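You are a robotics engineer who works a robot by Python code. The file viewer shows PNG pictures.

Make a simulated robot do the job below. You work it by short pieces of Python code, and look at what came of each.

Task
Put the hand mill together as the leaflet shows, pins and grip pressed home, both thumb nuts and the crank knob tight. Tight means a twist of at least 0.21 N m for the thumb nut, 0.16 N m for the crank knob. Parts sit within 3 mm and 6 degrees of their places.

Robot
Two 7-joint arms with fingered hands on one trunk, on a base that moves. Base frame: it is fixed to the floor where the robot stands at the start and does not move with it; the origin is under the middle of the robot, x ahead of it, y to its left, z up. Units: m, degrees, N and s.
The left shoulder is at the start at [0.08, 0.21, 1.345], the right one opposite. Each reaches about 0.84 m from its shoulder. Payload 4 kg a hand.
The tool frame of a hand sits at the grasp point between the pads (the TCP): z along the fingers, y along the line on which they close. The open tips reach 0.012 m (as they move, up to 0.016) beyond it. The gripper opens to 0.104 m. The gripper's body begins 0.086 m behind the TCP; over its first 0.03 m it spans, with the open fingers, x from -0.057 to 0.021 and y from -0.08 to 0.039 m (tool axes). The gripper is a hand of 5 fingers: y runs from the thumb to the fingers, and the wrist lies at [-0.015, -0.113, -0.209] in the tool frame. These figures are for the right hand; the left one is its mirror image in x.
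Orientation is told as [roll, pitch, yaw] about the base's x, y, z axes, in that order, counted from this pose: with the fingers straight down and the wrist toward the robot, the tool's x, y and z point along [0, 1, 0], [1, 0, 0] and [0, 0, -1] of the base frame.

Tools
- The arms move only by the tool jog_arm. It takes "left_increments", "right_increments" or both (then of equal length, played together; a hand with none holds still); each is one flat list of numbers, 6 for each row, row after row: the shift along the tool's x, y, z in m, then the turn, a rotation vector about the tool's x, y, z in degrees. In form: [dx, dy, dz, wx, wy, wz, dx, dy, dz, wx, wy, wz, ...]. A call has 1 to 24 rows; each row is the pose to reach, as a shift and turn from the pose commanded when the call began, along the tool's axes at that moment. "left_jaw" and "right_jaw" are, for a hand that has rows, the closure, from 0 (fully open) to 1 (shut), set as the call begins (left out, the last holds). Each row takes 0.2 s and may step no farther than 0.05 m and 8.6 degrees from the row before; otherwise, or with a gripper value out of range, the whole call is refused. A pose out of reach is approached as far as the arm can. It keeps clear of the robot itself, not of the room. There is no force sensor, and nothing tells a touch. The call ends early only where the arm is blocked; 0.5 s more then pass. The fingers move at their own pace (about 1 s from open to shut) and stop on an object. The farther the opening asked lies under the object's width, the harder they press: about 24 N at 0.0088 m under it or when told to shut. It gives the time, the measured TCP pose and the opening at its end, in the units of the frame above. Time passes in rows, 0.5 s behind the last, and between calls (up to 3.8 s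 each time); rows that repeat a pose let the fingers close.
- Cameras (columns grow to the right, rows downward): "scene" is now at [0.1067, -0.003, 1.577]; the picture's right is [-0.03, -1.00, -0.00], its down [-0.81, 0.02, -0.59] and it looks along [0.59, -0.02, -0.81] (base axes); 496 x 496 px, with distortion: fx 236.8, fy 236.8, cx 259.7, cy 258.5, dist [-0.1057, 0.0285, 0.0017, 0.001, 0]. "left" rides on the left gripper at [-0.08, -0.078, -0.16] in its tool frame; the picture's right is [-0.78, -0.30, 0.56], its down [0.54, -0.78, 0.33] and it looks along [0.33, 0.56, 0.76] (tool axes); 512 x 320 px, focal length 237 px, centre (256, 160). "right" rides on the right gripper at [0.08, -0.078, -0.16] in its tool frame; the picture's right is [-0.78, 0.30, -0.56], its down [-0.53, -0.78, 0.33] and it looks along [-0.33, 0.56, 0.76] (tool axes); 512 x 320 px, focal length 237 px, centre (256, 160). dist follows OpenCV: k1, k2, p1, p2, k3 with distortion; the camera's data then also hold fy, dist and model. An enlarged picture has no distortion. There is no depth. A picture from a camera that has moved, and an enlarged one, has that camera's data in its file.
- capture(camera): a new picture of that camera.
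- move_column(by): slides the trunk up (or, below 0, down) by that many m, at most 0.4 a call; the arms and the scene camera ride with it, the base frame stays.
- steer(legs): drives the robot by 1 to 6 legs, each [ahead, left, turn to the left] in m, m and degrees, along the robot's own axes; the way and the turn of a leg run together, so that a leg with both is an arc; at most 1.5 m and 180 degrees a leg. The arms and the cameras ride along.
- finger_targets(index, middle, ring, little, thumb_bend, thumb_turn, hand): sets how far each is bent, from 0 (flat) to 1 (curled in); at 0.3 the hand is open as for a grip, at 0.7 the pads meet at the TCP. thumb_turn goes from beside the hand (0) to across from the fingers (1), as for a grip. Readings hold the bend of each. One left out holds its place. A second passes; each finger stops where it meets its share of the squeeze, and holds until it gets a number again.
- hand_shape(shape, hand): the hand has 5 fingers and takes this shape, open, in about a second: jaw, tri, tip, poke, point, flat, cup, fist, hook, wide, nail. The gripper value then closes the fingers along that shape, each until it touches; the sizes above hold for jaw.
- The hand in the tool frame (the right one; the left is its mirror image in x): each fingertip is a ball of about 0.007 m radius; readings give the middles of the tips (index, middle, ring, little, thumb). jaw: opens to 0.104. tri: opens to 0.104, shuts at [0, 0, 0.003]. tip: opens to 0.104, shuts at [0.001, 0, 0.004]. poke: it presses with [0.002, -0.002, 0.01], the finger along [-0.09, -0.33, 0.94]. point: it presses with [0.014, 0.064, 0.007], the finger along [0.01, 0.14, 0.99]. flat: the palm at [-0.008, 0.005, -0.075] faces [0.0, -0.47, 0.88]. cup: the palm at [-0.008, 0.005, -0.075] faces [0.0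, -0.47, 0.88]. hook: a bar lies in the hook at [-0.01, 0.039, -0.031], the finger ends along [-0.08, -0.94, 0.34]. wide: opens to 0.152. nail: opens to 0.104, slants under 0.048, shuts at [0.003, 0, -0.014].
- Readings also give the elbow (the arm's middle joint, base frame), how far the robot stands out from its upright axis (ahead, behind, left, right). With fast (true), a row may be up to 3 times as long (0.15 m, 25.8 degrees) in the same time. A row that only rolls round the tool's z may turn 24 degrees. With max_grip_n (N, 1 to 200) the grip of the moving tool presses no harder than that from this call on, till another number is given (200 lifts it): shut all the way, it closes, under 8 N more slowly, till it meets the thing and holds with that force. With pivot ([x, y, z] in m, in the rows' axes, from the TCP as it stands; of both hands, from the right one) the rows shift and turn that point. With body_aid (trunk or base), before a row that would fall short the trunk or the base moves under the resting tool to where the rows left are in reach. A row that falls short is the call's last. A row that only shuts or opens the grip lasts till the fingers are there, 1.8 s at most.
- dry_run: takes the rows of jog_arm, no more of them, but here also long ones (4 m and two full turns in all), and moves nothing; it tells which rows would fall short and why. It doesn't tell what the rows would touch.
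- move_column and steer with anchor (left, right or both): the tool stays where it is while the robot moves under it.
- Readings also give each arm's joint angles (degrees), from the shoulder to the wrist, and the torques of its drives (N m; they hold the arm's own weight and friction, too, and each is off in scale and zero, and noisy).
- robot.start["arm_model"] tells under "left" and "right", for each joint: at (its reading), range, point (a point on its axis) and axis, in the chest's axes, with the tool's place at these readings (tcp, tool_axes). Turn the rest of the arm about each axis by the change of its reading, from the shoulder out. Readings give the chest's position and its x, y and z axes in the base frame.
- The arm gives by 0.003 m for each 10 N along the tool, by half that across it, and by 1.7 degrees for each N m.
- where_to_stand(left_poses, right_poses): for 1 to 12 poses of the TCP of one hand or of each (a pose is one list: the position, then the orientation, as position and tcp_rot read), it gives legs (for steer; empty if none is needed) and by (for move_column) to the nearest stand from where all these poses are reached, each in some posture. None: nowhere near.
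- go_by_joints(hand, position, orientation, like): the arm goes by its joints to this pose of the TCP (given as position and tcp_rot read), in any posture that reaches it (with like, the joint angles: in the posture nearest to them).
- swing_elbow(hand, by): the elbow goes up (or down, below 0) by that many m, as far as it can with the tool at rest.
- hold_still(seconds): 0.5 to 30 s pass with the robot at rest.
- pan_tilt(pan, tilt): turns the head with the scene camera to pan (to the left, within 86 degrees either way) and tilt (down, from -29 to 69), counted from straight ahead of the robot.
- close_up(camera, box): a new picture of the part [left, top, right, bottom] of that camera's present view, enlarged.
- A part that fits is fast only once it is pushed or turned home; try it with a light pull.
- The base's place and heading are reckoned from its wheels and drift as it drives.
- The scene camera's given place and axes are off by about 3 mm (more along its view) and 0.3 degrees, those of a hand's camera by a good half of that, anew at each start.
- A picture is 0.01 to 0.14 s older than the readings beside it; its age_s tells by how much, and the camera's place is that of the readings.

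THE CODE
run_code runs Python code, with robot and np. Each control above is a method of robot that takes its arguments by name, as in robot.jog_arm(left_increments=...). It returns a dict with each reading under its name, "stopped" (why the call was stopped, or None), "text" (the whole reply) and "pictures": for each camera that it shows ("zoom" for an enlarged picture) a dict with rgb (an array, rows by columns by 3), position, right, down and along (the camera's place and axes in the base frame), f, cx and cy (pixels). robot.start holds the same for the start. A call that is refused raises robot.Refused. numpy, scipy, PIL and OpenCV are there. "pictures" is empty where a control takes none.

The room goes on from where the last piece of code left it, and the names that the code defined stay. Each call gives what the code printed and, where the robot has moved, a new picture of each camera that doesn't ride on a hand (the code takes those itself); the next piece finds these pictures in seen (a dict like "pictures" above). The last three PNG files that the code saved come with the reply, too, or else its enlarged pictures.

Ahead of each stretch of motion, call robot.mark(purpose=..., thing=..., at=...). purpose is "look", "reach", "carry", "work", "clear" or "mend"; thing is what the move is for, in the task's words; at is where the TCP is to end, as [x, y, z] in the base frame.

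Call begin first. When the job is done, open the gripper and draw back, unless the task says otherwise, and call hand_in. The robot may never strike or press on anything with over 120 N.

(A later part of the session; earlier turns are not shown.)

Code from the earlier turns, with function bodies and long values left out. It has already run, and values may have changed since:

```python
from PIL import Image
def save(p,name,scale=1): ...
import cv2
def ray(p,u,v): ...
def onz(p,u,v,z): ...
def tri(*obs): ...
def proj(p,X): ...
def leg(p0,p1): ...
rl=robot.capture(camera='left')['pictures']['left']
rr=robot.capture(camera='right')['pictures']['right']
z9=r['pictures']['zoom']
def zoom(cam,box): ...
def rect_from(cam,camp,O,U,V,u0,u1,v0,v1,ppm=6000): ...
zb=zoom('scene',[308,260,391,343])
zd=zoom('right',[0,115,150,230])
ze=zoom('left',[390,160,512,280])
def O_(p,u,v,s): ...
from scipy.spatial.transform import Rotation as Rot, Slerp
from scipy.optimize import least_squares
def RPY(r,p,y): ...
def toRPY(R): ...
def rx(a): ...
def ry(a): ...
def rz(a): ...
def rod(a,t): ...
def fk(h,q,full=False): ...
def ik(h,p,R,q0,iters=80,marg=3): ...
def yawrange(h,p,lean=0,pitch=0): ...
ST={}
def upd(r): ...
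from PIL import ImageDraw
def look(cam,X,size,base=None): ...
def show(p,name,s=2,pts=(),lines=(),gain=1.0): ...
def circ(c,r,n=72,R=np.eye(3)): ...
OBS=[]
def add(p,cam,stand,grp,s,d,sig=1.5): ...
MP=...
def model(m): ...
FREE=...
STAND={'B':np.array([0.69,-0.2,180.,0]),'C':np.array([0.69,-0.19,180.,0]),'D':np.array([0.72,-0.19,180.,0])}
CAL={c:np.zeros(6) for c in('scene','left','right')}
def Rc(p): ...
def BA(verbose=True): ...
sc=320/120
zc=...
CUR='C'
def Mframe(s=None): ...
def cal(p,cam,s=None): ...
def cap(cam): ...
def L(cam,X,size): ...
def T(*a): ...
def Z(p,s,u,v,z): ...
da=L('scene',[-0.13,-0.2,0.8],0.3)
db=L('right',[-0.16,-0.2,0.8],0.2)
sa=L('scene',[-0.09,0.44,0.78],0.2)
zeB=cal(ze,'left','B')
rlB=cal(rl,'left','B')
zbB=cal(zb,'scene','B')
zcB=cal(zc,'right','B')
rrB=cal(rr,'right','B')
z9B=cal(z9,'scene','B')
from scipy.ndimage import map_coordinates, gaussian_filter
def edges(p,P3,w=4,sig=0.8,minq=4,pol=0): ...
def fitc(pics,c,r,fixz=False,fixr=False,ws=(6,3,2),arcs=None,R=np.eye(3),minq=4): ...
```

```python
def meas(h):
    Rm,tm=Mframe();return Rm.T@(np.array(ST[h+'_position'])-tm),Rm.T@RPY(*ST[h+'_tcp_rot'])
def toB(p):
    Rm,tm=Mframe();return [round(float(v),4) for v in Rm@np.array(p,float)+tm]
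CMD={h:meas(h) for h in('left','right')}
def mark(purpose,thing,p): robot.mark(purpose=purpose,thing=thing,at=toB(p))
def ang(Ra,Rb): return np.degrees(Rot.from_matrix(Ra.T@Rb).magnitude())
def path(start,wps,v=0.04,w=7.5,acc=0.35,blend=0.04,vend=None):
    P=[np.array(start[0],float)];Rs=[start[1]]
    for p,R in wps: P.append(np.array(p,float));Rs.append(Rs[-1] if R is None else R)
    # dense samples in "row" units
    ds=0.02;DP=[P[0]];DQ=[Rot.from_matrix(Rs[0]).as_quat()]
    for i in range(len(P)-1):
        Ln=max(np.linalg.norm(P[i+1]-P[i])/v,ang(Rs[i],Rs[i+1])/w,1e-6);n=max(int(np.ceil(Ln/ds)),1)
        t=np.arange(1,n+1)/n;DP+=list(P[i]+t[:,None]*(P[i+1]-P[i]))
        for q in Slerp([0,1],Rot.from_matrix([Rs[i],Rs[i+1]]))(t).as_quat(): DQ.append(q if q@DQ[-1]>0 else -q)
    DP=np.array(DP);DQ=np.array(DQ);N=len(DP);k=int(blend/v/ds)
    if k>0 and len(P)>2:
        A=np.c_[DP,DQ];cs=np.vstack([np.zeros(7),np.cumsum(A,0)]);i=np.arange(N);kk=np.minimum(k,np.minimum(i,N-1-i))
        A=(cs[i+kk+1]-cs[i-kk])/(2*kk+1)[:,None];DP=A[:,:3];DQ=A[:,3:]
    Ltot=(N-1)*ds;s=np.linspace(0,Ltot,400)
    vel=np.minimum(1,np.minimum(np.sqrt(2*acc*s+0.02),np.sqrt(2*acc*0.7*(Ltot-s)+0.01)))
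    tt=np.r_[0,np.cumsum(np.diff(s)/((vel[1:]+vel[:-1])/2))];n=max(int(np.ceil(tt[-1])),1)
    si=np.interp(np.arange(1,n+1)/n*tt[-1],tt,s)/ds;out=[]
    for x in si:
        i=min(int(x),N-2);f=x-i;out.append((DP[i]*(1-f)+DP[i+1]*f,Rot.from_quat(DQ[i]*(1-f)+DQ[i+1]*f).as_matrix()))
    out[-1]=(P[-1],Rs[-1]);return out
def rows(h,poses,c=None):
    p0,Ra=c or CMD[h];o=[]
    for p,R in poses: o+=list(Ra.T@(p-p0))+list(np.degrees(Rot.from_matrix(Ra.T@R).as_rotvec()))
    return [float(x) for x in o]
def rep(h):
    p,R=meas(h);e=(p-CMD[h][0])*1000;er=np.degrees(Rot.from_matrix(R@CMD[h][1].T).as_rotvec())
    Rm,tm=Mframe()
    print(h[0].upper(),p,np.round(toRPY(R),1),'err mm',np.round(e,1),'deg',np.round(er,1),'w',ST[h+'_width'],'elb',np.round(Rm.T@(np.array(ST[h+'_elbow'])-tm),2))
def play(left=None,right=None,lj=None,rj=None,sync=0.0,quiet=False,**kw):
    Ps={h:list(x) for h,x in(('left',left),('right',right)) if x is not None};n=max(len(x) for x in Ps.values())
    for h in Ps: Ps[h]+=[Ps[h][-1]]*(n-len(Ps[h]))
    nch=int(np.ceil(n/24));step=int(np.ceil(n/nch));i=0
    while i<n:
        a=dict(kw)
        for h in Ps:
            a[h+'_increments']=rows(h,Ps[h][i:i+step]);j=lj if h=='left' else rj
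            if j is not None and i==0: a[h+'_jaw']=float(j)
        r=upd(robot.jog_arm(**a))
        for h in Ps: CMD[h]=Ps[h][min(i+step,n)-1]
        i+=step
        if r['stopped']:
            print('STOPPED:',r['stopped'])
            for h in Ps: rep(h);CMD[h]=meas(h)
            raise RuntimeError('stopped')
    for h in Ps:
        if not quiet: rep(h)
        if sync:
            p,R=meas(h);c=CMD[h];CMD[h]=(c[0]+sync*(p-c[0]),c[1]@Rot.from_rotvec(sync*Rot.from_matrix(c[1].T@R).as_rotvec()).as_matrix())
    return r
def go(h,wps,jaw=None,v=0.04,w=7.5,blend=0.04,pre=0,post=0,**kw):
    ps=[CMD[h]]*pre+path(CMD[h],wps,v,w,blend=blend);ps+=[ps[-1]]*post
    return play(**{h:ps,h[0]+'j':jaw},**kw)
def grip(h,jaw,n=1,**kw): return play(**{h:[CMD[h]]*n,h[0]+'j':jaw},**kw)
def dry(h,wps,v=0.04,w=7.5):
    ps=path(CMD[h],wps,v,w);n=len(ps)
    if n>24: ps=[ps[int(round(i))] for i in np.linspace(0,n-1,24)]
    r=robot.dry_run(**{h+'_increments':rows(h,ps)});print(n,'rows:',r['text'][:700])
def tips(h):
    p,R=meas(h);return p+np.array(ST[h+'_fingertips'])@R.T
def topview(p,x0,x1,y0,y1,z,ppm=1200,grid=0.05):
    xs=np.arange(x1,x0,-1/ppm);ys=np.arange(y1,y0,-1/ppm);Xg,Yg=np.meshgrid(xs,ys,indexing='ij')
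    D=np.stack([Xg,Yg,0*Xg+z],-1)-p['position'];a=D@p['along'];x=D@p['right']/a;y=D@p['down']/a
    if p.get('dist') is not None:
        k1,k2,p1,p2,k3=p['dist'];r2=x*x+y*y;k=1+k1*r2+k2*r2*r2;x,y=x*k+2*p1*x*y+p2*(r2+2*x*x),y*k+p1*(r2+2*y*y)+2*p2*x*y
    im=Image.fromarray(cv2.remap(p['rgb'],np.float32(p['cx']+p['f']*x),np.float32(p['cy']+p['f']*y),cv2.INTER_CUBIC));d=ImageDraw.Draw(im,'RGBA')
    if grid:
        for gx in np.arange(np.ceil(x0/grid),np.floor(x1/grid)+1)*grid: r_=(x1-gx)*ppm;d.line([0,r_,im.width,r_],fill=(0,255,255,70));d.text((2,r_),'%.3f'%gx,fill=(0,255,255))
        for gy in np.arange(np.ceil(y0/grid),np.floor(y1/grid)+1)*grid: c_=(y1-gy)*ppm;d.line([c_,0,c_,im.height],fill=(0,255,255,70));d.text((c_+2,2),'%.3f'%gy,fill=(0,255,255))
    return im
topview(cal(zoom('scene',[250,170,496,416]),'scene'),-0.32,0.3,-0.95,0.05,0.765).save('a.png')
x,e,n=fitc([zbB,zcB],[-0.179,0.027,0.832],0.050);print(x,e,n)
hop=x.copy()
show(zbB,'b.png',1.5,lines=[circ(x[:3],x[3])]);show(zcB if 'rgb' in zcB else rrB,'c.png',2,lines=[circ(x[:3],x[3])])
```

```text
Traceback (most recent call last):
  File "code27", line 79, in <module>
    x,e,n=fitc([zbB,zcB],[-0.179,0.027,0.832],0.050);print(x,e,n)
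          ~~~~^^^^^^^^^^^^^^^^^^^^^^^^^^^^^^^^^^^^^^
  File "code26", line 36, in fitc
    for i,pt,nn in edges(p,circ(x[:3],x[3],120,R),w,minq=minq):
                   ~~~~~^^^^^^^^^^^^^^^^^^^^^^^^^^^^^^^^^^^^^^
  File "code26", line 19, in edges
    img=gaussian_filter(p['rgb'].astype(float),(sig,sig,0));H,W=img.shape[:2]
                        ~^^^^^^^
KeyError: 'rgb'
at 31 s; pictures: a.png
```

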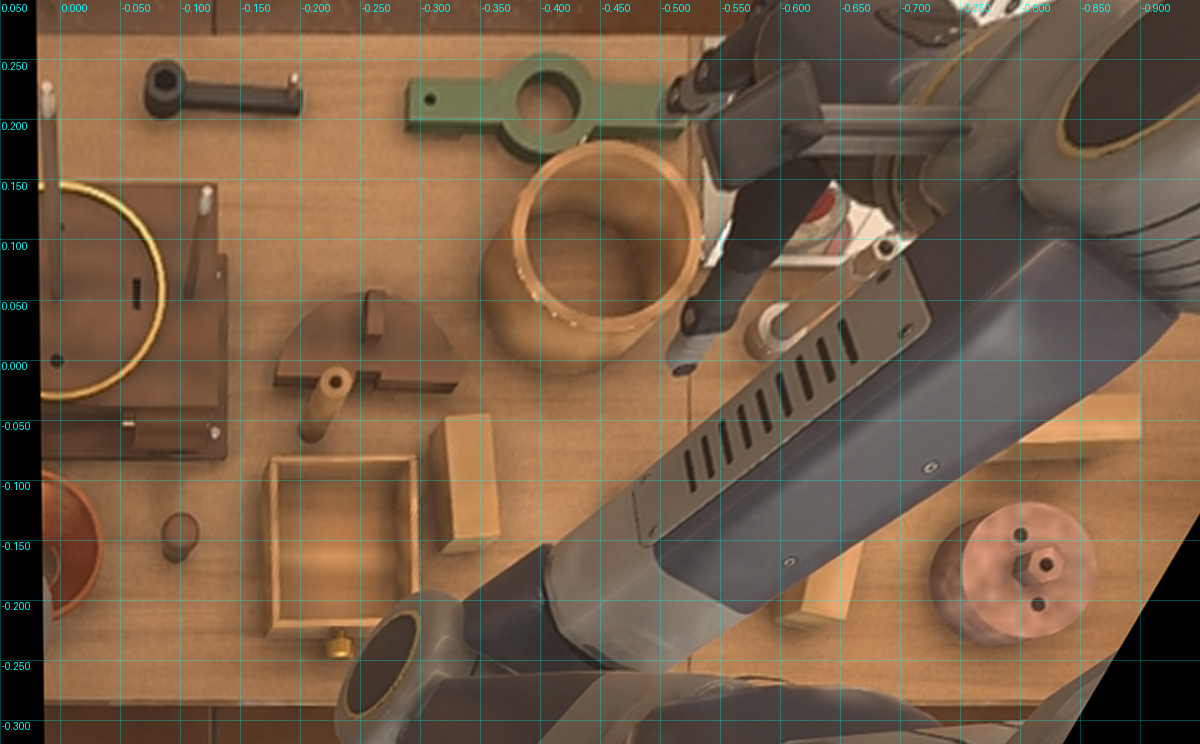

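```python
hl=L('left',[-0.17,0.026,0.83],0.12)
x,e,n=fitc([zbB,rrB,hl],[-0.179,0.027,0.832],0.054);print(x,e,n)
hop=x.copy()
a=show(zbB,None,1.3,lines=[circ(x[:3],x[3])]);b=show(hl,None,1.5,lines=[circ(x[:3],x[3])])
def side(ims,name):
    W=sum(i.width for i in ims);H=max(i.height for i in ims);o=Image.new('RGB',(W,H));x=0
    for i in ims: o.paste(i,(x,0));x+=i.width
    o.save(name)
side([a,b],'a.png')
rep('left');rep('right')
dry('left',[([-0.17,0.03,1.12],RPY(0,0,-15)),([-0.179,0.03,0.83],RPY(0,0,-30)),([-0.179,0.03,0.93],None),([-0.22,0.475,0.93],RPY(0,0,20)),([-0.22,0.475,0.83],RPY(0,0,20)),([-0.22,0.475,0.93],None),([-0.06,0.44,0.9],RPY(0,0,90)),([-0.06,0.44,0.78],None)])
```

```text
[-0.1755  0.0246  0.8293  0.0547] 0.25 298
L [-0.0351  0.0368  1.1522] [ 0.1  0.1 -0.5] err mm [0. 0. 0.] deg [0. 0. 0.] w 0.1035 elb [-0.32  0.05  1.11]
R [-0.1214 -0.3067  1.1153] [-0.   0.1 -0.6] err mm [0. 0. 0.] deg [0. 0. 0.] w 0.1037 elb [-0.34 -0.21  1.06]
45 rows: every row is in reach
left fingertips at the last pose, as now bent (base frame): [[0.739, -0.698, 0.776], [0.756, -0.699, 0.775], [0.773, -0.7, 0.779], [0.788, -0.697, 0.798], [0.745, -0.581, 0.777]]
at 31 s; pictures: scene, a.png
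```

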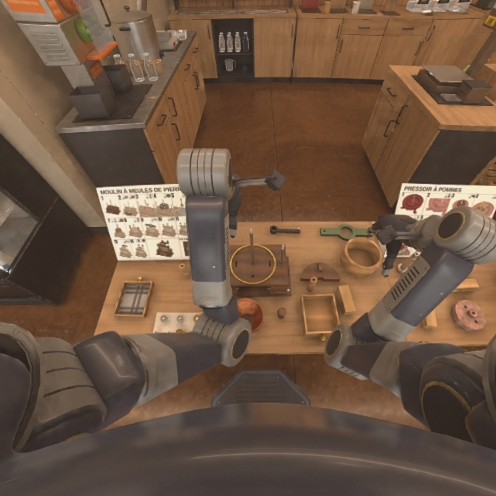

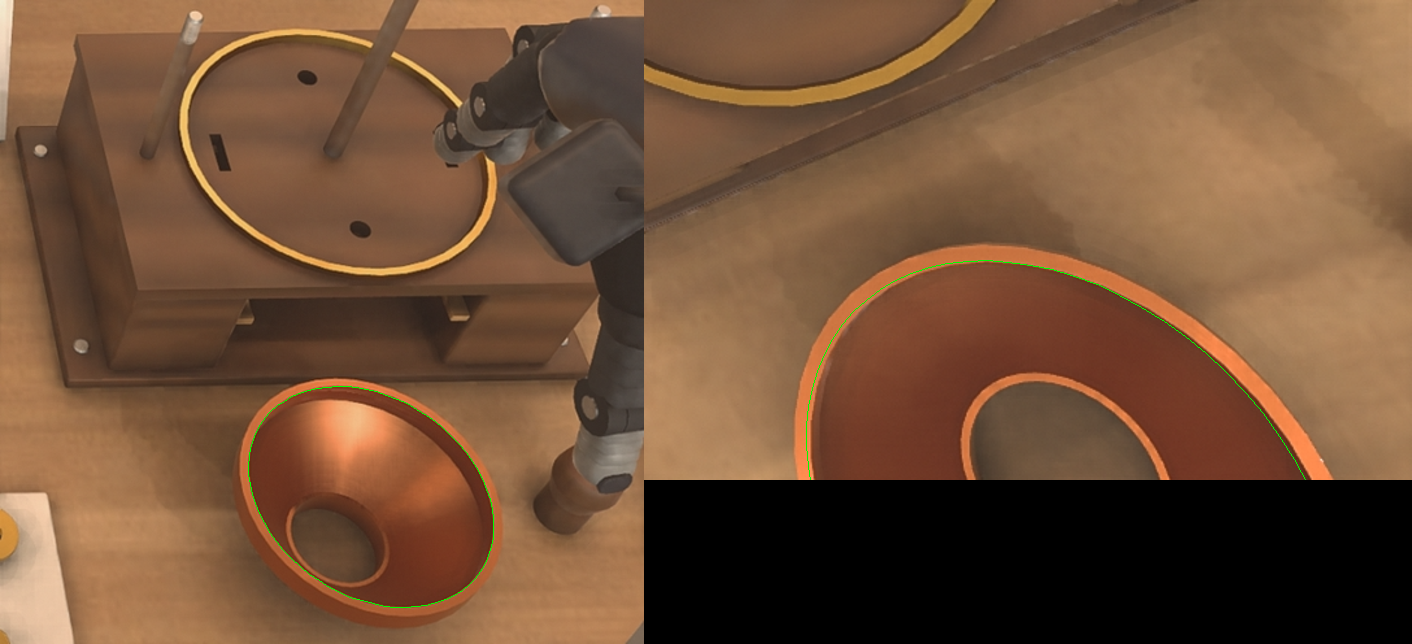

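```python
mark('reach','hopper, which blocks the drawers',[-0.1755,0.0246,0.9])
r=upd(robot.hand_shape(shape='wide',hand='left'));print(r['left_fingertips'],r['left_width'],r['left_bend'])
RH=RPY(0,0,-70)
hc=np.array([-0.1755,0.0246,0.0])-RH@np.array([0.002,0,0])
pl=path(CMD['left'],[([-0.14,0.03,1.13],RPY(0,0,-25)),(hc+[0,0,1.02],RPY(0,0,-60)),(hc+[0,0,0.89],RH)])
RD=RPY(0,0,0.9)
pr=path(CMD['right'],[([-0.21,-0.225,1.0],RD),([-0.222,-0.205,0.88],RD)])
play(left=pl,right=pr,lj=0.08,rj=0.6,sync=0.5)
print(ST['left_fingertips'],ST['left_bend'],ST['right_fingertips'],ST['right_bend'])
cl=cap('left');cr=cap('right')
def tipl(h,p):
    out=[]
    for X in tips(h):
        out.append(X+0.007*np.array([np.cos(t)*p['right']+np.sin(t)*p['down'] for t in np.linspace(0,2*np.pi,25)]))
    return out
show(cl,'a.png',2,lines=[circ(hop[:3],hop[3])]+tipl('left',cl));show(cr,'b.png',2,lines=tipl('right',cr))
```

```text
[[-0.0059, 0.0819, -0.0132], [0.0107, 0.0803, -0.0108], [0.0282, 0.0817, -0.0151], [0.0436, 0.0736, -0.0338], [0.0008, -0.0829, -0.0136]] 0.149 [0.15, 0.18, 0.14, 0.05, 0.0, 1.0]
L [-0.1765  0.025   0.8874] [  0.2   0.  -70.2] err mm [ 0.9  1.1 -2.6] deg [ 0.1 -0.2 -0.2] w 0.1405 elb [-0.49  0.22  1.05]
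R [-0.2211 -0.2036  0.8807] [0.3 0.1 0.5] err mm [0.9 1.4 0.7] deg [ 0.3  0.1 -0.4] w 0.0423 elb [-0.63 -0.28  1.11]
[[-0.006, 0.0759, -0.0089], [0.0109, 0.0776, -0.0077], [0.0285, 0.0772, -0.011], [0.0438, 0.0718, -0.0313], [-0.0006, -0.0779, -0.0101]] [0.2, 0.2, 0.18, 0.08, 0.0, 1.0] [[0.0063, 0.0282, 0.0046], [-0.0102, 0.0279, 0.0042], [-0.0272, 0.0288, -0.0004], [-0.042, 0.0307, -0.012], [-0.0003, -0.0296, 0.0023]] [0.54, 0.54, 0.54, 0.54, 0.53, 1.0]
at 35 s; pictures: scene, a.png, b.png
```

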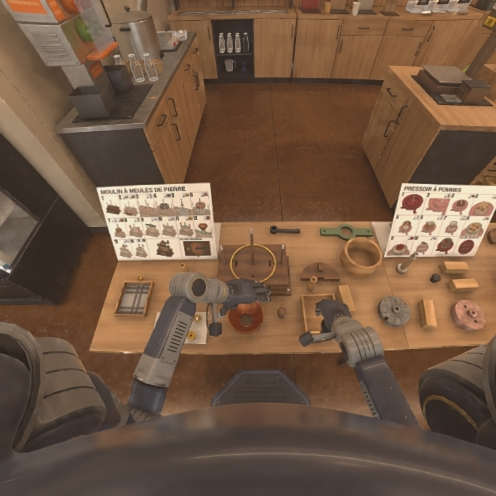

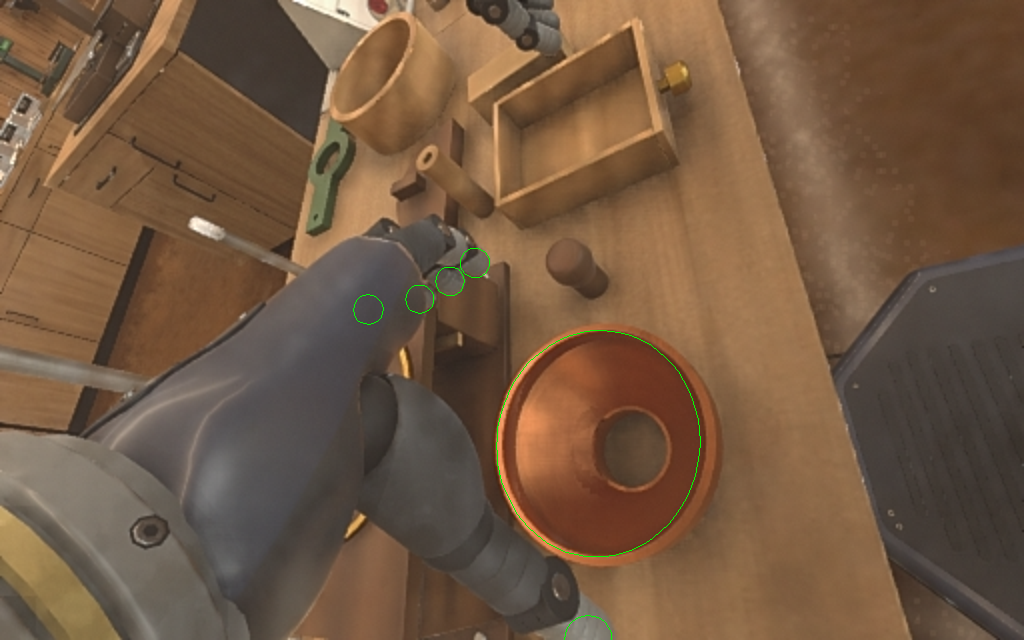

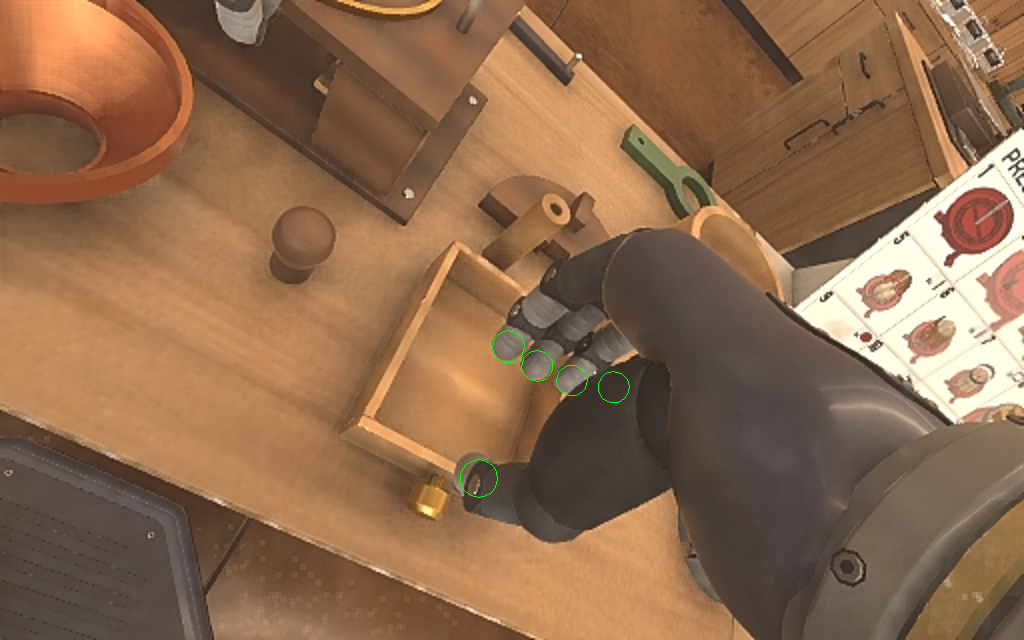

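```python
print(ST['chest position'],ST['left_joint angles'],ST['right_joint angles'])
k_bed=L('scene',[-0.16,-0.53,0.78],0.12);k_run=L('scene',[-0.18,-0.78,0.78],0.12);k_slv=L('scene',[0.02,-0.62,0.82],0.16);k_knob=L('scene',[-0.02,-0.73,0.78],0.1)
k_ring=L('scene',[0.06,-0.43,0.8],0.2);k_br=L('scene',[0.21,-0.41,0.78],0.2);k_cr=L('scene',[0.22,-0.13,0.78],0.1)
side([show(k,None,1.2) for k in (k_bed,k_run,k_slv)],'a.png')
oa=L('left',[-0.08,-0.06,0.81],0.09);ob=L('right',[-0.08,-0.08,0.8],0.13)
F=model(MP)
show(oa,'b.png',2,pts=[F[k] for k in F if k[0] in 'oprt' and k[1] in 'FBTRL' or k[:2]=='sc']);show(ob,'c.png',2,pts=[F[k] for k in F if k[0] in 'oprt' and k[1] in 'FBTRL' or k[:2]=='sc'])
```

```text
[1.2085, -0.1794, 1.3448] [-44.7, -7.3, 29.7, 101.7, 34.1, -73.7, -57.1] [-16.8, -35.6, 5.1, 117.6, -5.8, -46.0, 15.1]
at 35 s; pictures: a.png, b.png, c.png
```

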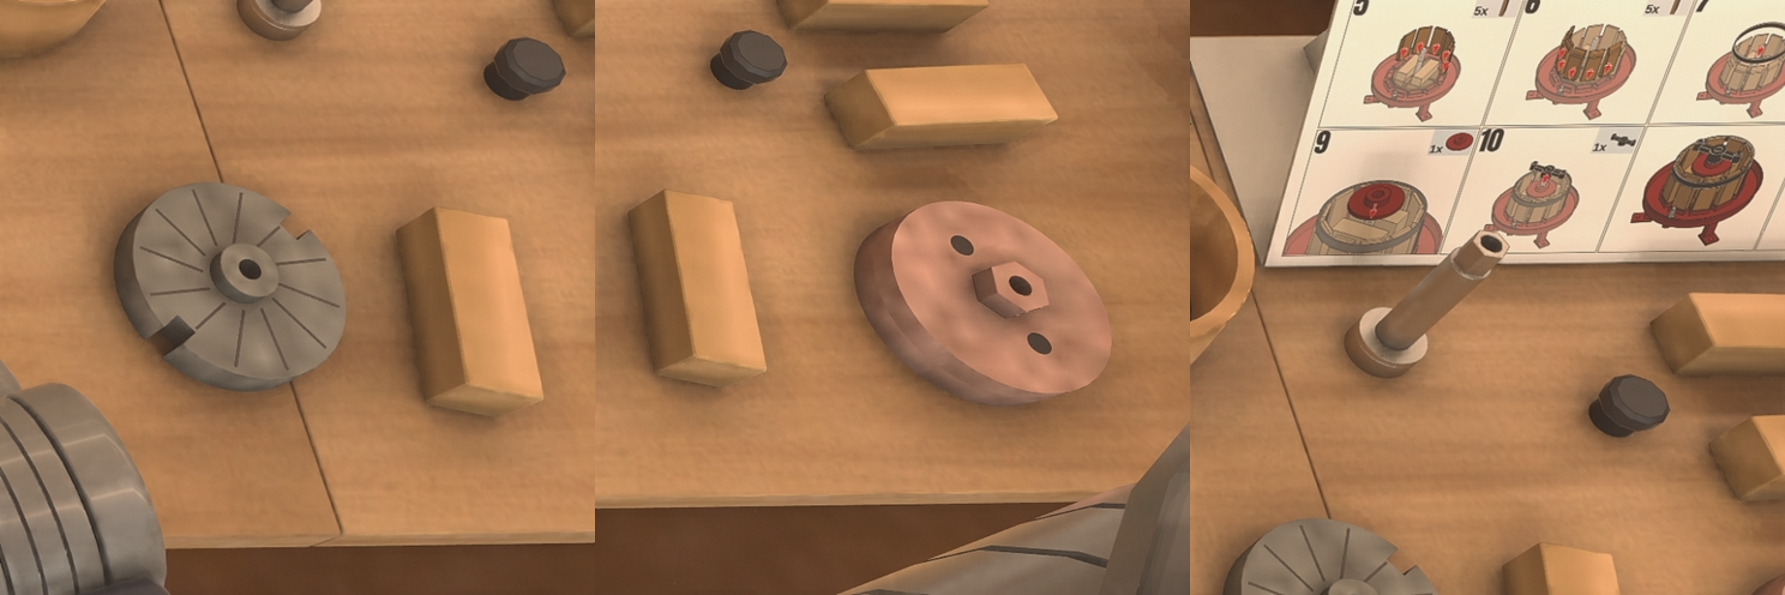

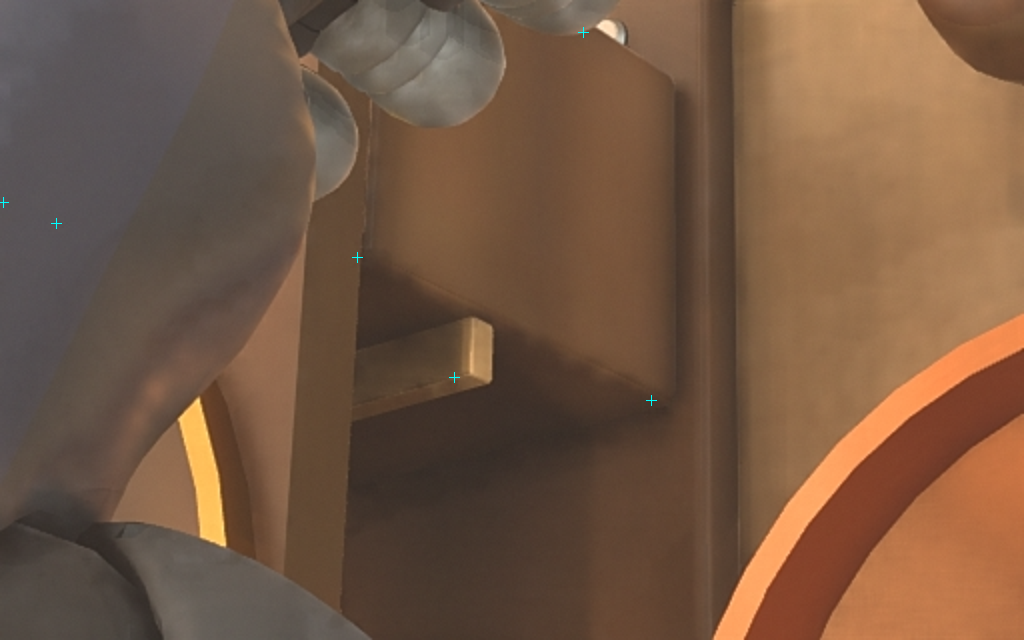

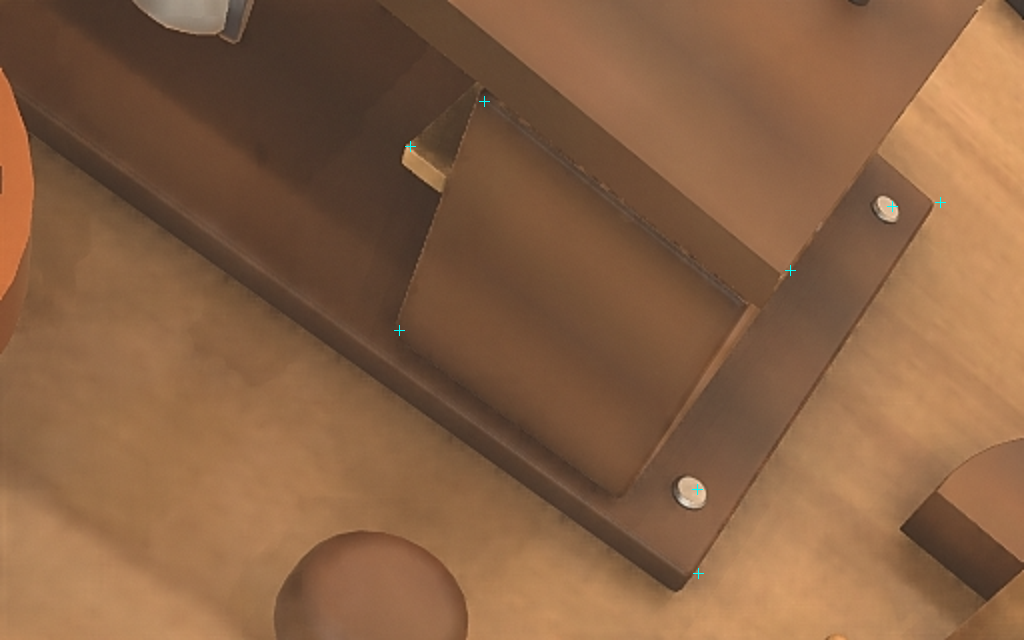

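```python
print(ST['robot x, y, heading'],ST['chest axes'])
add(ob['raw'],'right','C','C2r',2,dict(scFR=(690,491),scBR=(886,208),tFR=(780,272),pFR=(686,573),pBR=(934,203),rRi=(406,146),oBR=(396,328)))
add(oa['raw'],'left','C','C2l',2,dict(rRi=(470,373),oBR=(676,397),scFR=(612,33)),2.5)
e1=L('left',[0,-0.097,0.96],0.03);e2=L('left',[-0.06,-0.21,0.84],0.03);e3=L('left',[-0.225,-0.17,0.8],0.03);e4=L('left',[-0.1,-0.17,0.8],0.03)
e5=L('right',[-0.06,-0.21,0.84],0.03);e6=L('right',[-0.226,-0.17,0.8],0.03);e7=L('right',[-0.1,-0.17,0.8],0.03);e8=L('scene',[0,0,0.93],0.24)
def gridim(ims,nc,name):
    w=max(i.width for i in ims);h=max(i.height for i in ims);nr=(len(ims)+nc-1)//nc;o=Image.new('RGB',(w*nc,h*nr))
    for k,i in enumerate(ims): o.paste(i,((k%nc)*w,(k//nc)*h))
    o.save(name)
gridim([show(e,None,1) for e in (e1,e2,e3,e4,e5,e6)],2,'a.png');show(e8,'b.png',2)
```

```text
[1.2097, -0.1774, 179.4] [[-0.9999, 0.0112, -0.0009], [-0.0112, -0.9999, 0.0002], [-0.0009, 0.0002, 1.0]]
at 35 s; pictures: a.png, b.png
```

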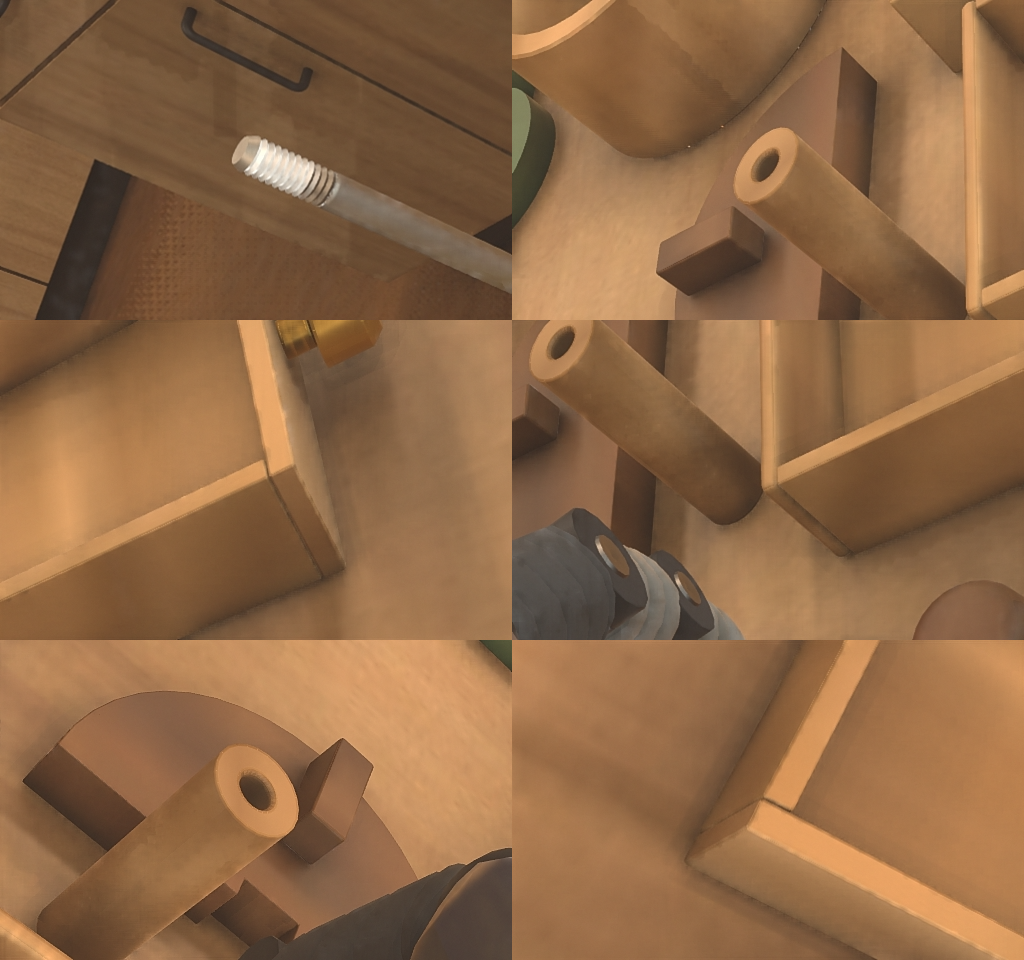

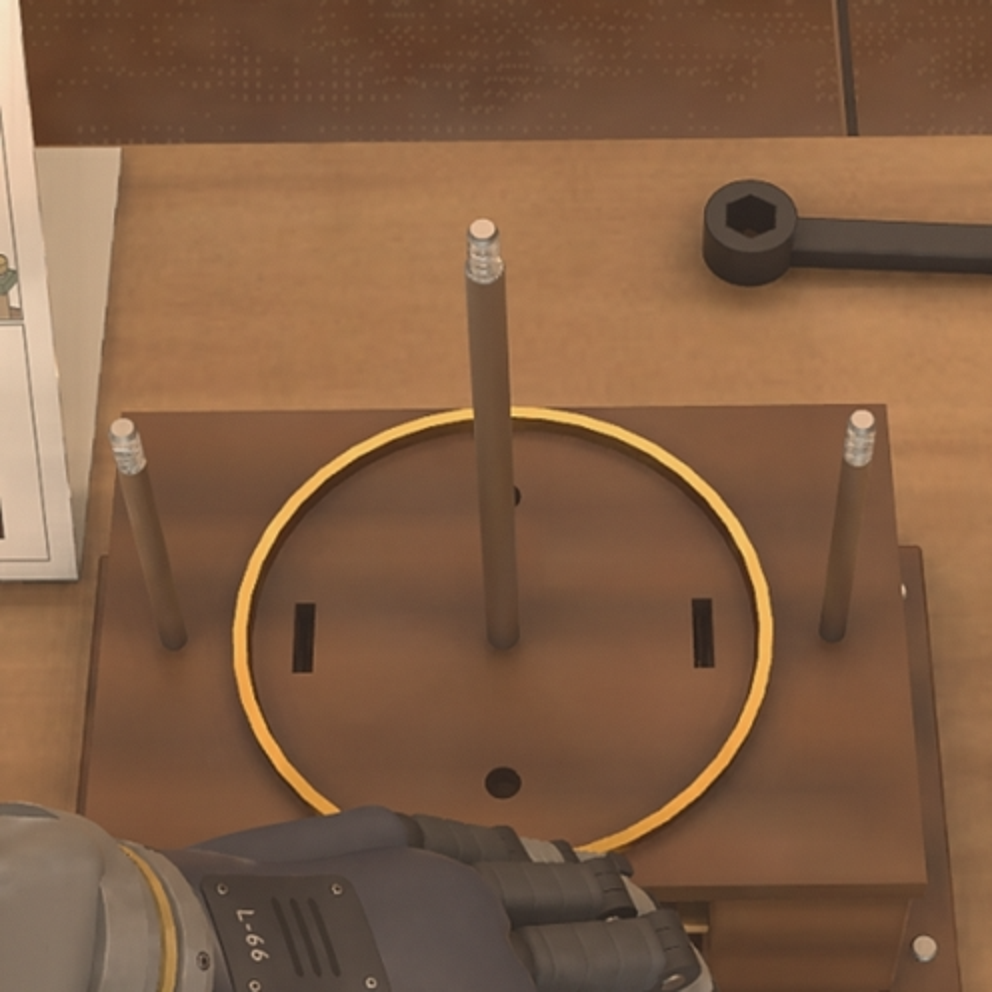

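```python
add(e1['raw'],'left','C','C2l',1,dict(stR=(240,153)));add(e2['raw'],'left','C','C2l',1,dict(spc2=(254,164)));add(e3['raw'],'left','C','C2l',1,dict(dFL=(270,155)));add(e4['raw'],'left','C','C2l',1,dict(dBL=(267,164)),2)
add(e5['raw'],'right','C','C2r',1,dict(spc2=(257,151)));add(e6['raw'],'right','C','C2r',1,dict(dFL=(250,159)))
add(da['raw'],'scene','C','Cs',2,dict(spc2=(515,216),dFL=(429,797),dBL=(378,399)));add(db['raw'],'right','C','Cr',2.5,dict(spc2=(841,37),dFL=(193,630),dBL=(569,138)))
add(e8['raw'],'scene','C','C2s',2,dict(sp=(482,229),stL=(122,428),stR=(862,418),hN=(503,782),tBL=(123,412),tBR=(886,404),tFR=(926,884),scFR=(924,947),sLBo=(296,604),sLBi=(315,604),sLFo=(293,673),sLFi=(313,673),sRBi=(692,599),sRBo=(712,598),sRFi=(694,668),sRFo=(714,667)))
FREE.update(spc2=np.array([-0.0575,-0.2098,0.8429]),dFL=np.array([-0.226,-0.1701,0.8018]),dBL=np.array([-0.1016,-0.1681,0.8027]))
old=STAND['C'].copy()
def reBA():
    cb={h:(Mframe()[0]@CMD[h][0]+Mframe()[1],Mframe()[0]@CMD[h][1]) for h in CMD}
    g=BA();Rm,tm=Mframe()
    for h in CMD: CMD[h]=(Rm.T@(cb[h][0]-tm),Rm.T@cb[h][1])
    return g
g=reBA();print({k:(np.round(v[:3]*1000,1),np.round(np.degrees(v[3:]),2)) for k,v in g.items() if k[0]=='C'});print({k:FREE[k] for k in('spc2','dFL','dBL','w1','wb','p1','p2','c1')})
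recal=lambda p,s=None:cal(p['raw'],p['cam'],s)
hl2=L('left',hop[:3],0.15);hr2=L('right',hop[:3],0.15)
x,e,n=fitc([recal(zbB,'B'),recal(hl),hl2,hr2],hop[:3],hop[3]);print(x,e,n);hop=x
```

```text
rms 0.8324987127125544 [('Cs', 'oTR', array([ 3.6, -2.3])), ('Bs', 'oTL', array([-3.3, -0.1])), ('Br', 'oBL', array([-5.4,  2.6])), ('Br', 'pFL', array([ 3.4, -3.1])), ('C2r', 'pFR', array([3.3, 0.4])), ('C2r', 'oBR', array([-1.3,  2.7])), ('C2l', 'oBR', array([-1.9,  1.6])), ('C2l', 'scFR', array([-3.3,  0.8])), ('C2l', 'stR', array([ 0.2, -3.1]))]
{'zt': 0.8543, 'hx': 0.0494, 'sy': 0.0977, 'zs': 0.964, 'zsp': 1.0455, 'tx': 0.0828, 'ty': 0.1195, 'sx': 0.0118, 'syi': 0.0564, 'syo': 0.0624, 'scx': 0.065, 'scy': 0.1288, 'scz': 0.771, 'px': 0.084, 'py': 0.1391, 'pz': 0.7697, 'ox': 0.0779, 'oy': 0.0606, 'ozt': 0.8357, 'ry': 0.0508, 'rz': 0.8149, 'rx': 0.0768}
{'B': array([  0.6861,  -0.1989, 180.066 ,   0.0012]), 'C': array([  0.6864,  -0.2004, 179.9601,  -0.    ]), 'D': array([  0.7   ,  -0.1768, 178.7377,  -0.0003])}
scene [-1.6845  2.466  -2.3877] [ 0.0265 -0.0299  0.1846]
left [ 0.0259 -1.1439 -1.8091] [ 0.0554 -0.195  -0.0537]
right [-0.7624  1.8441 -0.1343] [-0.0275 -0.0671 -0.0515]
{'C2l': (array([-0.1,  0. , -0.1]), array([-0.02, -0.04,  0.04])), 'C2r': (array([0. , 0.1, 0. ]), array([-0.02,  0.03, -0.01])), 'C2s': (array([-0.,  0.,  0.]), array([-0.  , -0.01,  0.  ])), 'Cl': (array([ 0. , -0. ,  0.1]), array([ 0.04, -0.  , -0.02])), 'Cr': (array([ 0., -0., -0.]), array([ 0.02, -0.  , -0.  ])), 'Cs': (array([-0.,  0., -0.]), array([-0.01, -0.  , -0.  ]))}
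{'spc2': array([-0.0571, -0.2113,  0.8386]), 'dFL': array([-0.2272, -0.1713,  0.7983]), 'dBL': array([-0.1016, -0.1691,  0.798 ]), 'w1': array([-0.171 ,  0.3142,  0.7776]), 'wb': array([-0.1707,  0.1942,  0.7778]), 'p1': array([-0.2269,  0.3241,  0.7967]), 'p2': array([-0.2267,  0.2791,  0.7957]), 'c1': array([-0.1449,  0.348 ,  0.7639])}
[-0.1767  0.0243  0.826   0.055 ] 0.3 345
at 35 s; pictures: 109_zoom.png, 111_zoom.png
```

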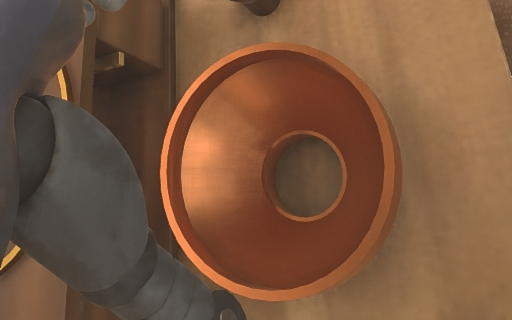

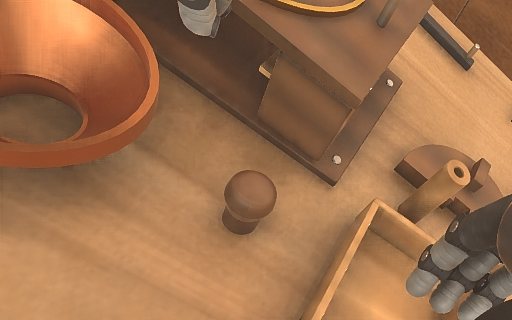

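```python
ZT=0.761
hc=np.array([hop[0],hop[1],0.0])-RH@np.array([0.002,0,0])
mark('reach','hopper, which blocks the drawers',hc+[0,0,0.8175])
go('left',[(hc+[0,0,0.8175],RH)],v=0.025)
grip('left',1.0,max_grip_n=10)
print(ST['left_fingertips'],ST['left_bend']);print(tips('left'))
cl=cap('left');cr=L('right',hop[:3],0.2)
side([show(cl,None,1.5,lines=[circ(hop[:3],hop[3])]),show(cr,None,1.5,lines=[circ(hop[:3],hop[3])])],'a.png')
```

```text
L [-0.1764  0.0231  0.8186] [  0.   -0.1 -70.3] err mm [ 2.2 -0.5  1.1] deg [-0.1 -0.  -0.3] w 0.1405 elb [-0.49  0.23  1.05]
L [-0.1793  0.0237  0.8186] [  0.1  -0.1 -70.3] err mm [-0.7  0.1  1.1] deg [-0.1 -0.1 -0.3] w 0.1112 elb [-0.49  0.23  1.05]
[[-0.0063, 0.0645, 0.0008], [0.0116, 0.0622, 0.0024], [0.0274, 0.0582, -0.0001], [0.0433, 0.0556, -0.018], [-0.0003, -0.0663, -0.0021]] [0.27, 0.28, 0.32, 0.32, 0.17, 0.97]
[[-0.1635 -0.0391  0.8179]
 [-0.1474 -0.0309  0.8163]
 [-0.1339 -0.0218  0.8188]
 [-0.1198 -0.014   0.8368]
 [-0.202   0.086   0.8206]]
at 39 s; pictures: scene, a.png
```

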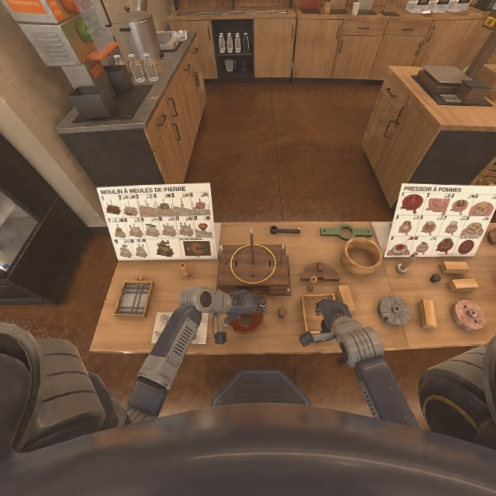

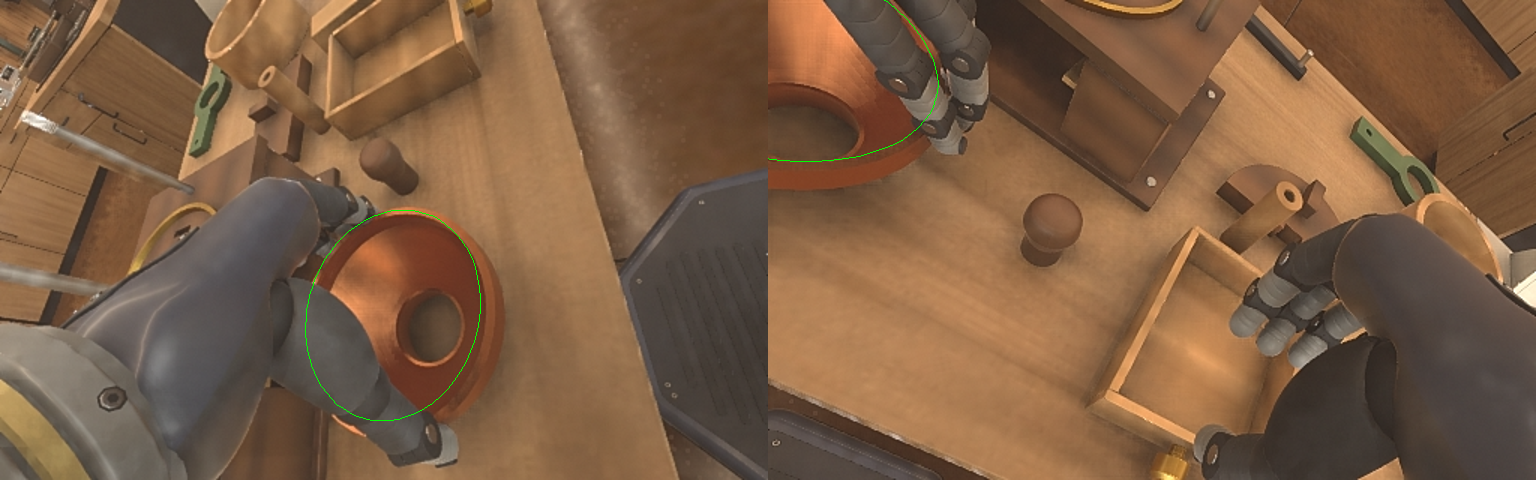

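```python
RH2=RPY(0,0,10);hp=np.array([-0.226,0.485,0])
mark('carry','hopper, aside from the drawers',hp+[0,0,0.818])
go('left',[(hc+[0,0,0.90],RH),([-0.2,0.25,0.91],RPY(0,0,-30)),(hp+[0,0,0.89],RH2),(hp+[0,0,0.826],RH2)])
cl=cap('left');cs=L('scene',hp+[0,0,0.8],0.25)
print(ST['left_fingertips'])
side([show(cl,None,1.5,lines=[circ(hp+[0,0,0.8345],hop[3])]),show(cs,None,1,lines=[circ(hp+[0,0,0.8345],hop[3])])],'a.png')
```

```text
L [-0.2268  0.4857  0.8253] [0.1 0.2 9.9] err mm [-0.8  0.7 -0.7] deg [ 0.1  0.2 -0.1] w 0.1111 elb [-0.54  0.26  1.07]
[[-0.0057, 0.0627, -0.0006], [0.0116, 0.0622, 0.0024], [0.0276, 0.0586, 0.0], [0.0426, 0.0553, -0.0184], [-0.0015, -0.0646, -0.0004]]
at 43 s; pictures: scene, a.png
```

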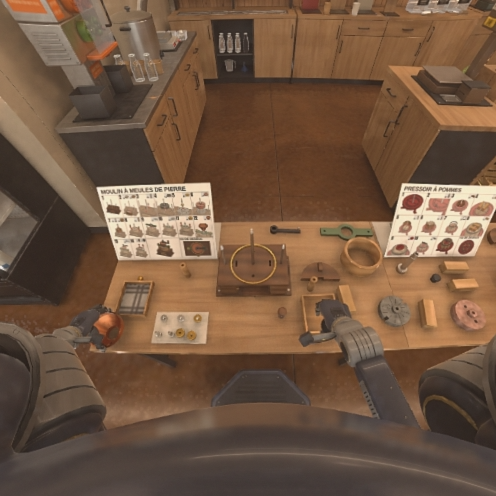

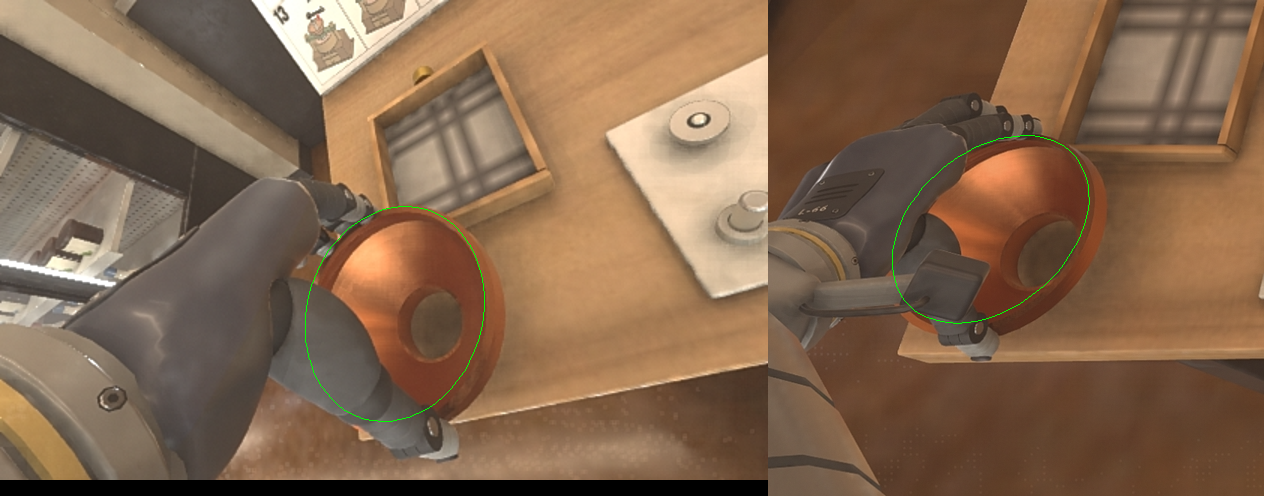

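```python
go('left',[(hp+[0,0,0.8178],RH2)],v=0.01)
mark('clear','hopper',hp+[0,0,0.88])
grip('left',0.08)
mark('reach','sieve',[-0.053,0.442,0.84])
RS=RPY(0,0,88.85)
go('left',[(hp+[0,0,0.885],RH2),([-0.11,0.455,0.895],RPY(0,0,65)),([-0.053,0.442,0.84],RS)],sync=0.5,post=1)
cl=cap('left');s1=L('left',[-0.095,0.44,0.78],0.16);s2=L('scene',[-0.15,0.46,0.78],0.3)
side([show(s1,None,2),show(s2,None,1.3)],'a.png')
```

```text
L [-0.226   0.4855  0.8192] [ 0.2  0.2 10. ] err mm [-0.   0.5  1.4] deg [0.2 0.2 0. ] w 0.1112 elb [-0.54  0.25  1.07]
L [-0.2265  0.4861  0.8181] [0.1 0.1 9.9] err mm [-0.5  1.1  0.3] deg [ 0.1  0.1 -0.1] w 0.1406 elb [-0.53  0.25  1.07]
L [-0.0744  0.4472  0.8592] [ 0.2  0.1 80.3] err mm [-21.4   5.2  19.2] deg [-0.1  0.2 -8.5] w 0.1405 elb [-0.41  0.38  1.11]
at 48 s; pictures: scene, a.png
```

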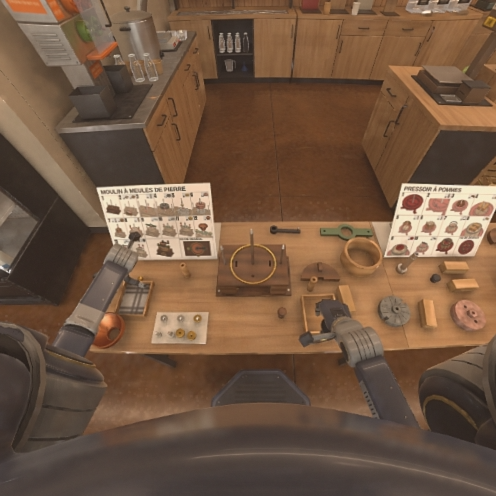

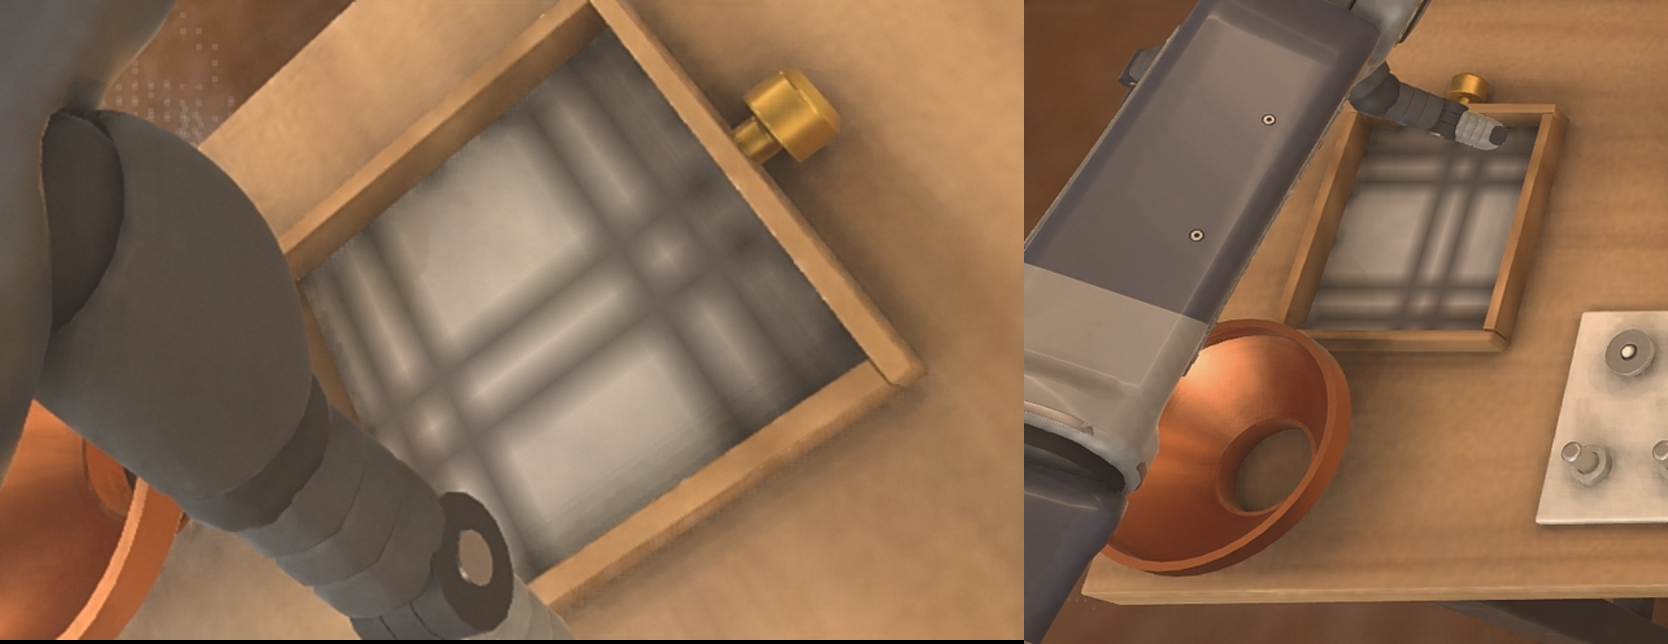

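```python
print(ST['text'])
```

```text
t: 48.4
left_position: [0.7605, -0.6476, 0.8592]
left_tcp_rot: [0.2, 0.1, -99.7]
left_width: 0.1405
left_shape: wide
left_bend: [0.19, 0.2, 0.18, 0.08, 0.0, 1.0]
left_fingertips: [[-0.0063, 0.0765, -0.0091], [0.0108, 0.077, -0.0073], [0.0281, 0.0772, -0.0118], [0.0444, 0.0717, -0.0307], [0.0, -0.0776, -0.0094]]
left_joint angles: [-106.6, -38.8, 93.1, 73.5, 2.0, -78.2, 92.3]
left_joint torques: [0.19, -7.13, 3.24, 2.53, -1.12, 0.03, -0.15]
left_elbow: [1.0941, -0.5761, 1.1107]
left hand out of reach, approached as far as the arm can: row 13 (row 13: joint 1 at its end (1 is at the shoulder); short by 0.012 m and 3.0 degrees)
right_position: [0.908, 0.0024, 0.882]
right_tcp_rot: [0.3, 0.1, -179.5]
right_width: 0.0423
right_shape: jaw
right_bend: [0.54, 0.54, 0.54, 0.54, 0.53, 1.0]
right_fingertips: [[0.0063, 0.0282, 0.0046], [-0.0102, 0.0279, 0.0042], [-0.0272, 0.0288, -0.0004], [-0.042, 0.0307, -0.012], [-0.0003, -0.0296, 0.0023]]
right_joint angles: [-16.7, -35.6, 5.0, 117.5, -5.9, -45.9, 15.2]
right_joint torques: [-0.28, -1.4, 0.63, 4.76, -0.12, 0.53, 0.0]
right_elbow: [1.3171, 0.0835, 1.1117]
left joints allow a turn about the tool's z of: [70.0, 0.0]
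trunk travel left (down, up): [-0.72, 0.12]
robot x, y, heading: [1.2097, -0.1773, 179.4]
stands out: [0.474, 0.27, 0.566, 0.318]
chest position: [1.2078, -0.18, 1.3462]
chest axes: [[-0.9999, 0.0112, -0.001], [-0.0112, -0.9999, -0.0003], [-0.001, -0.0003, 1.0]]
head pan, tilt: [0.0, 58.1]
at 48 s; pictures: none, as the robot has not moved
```

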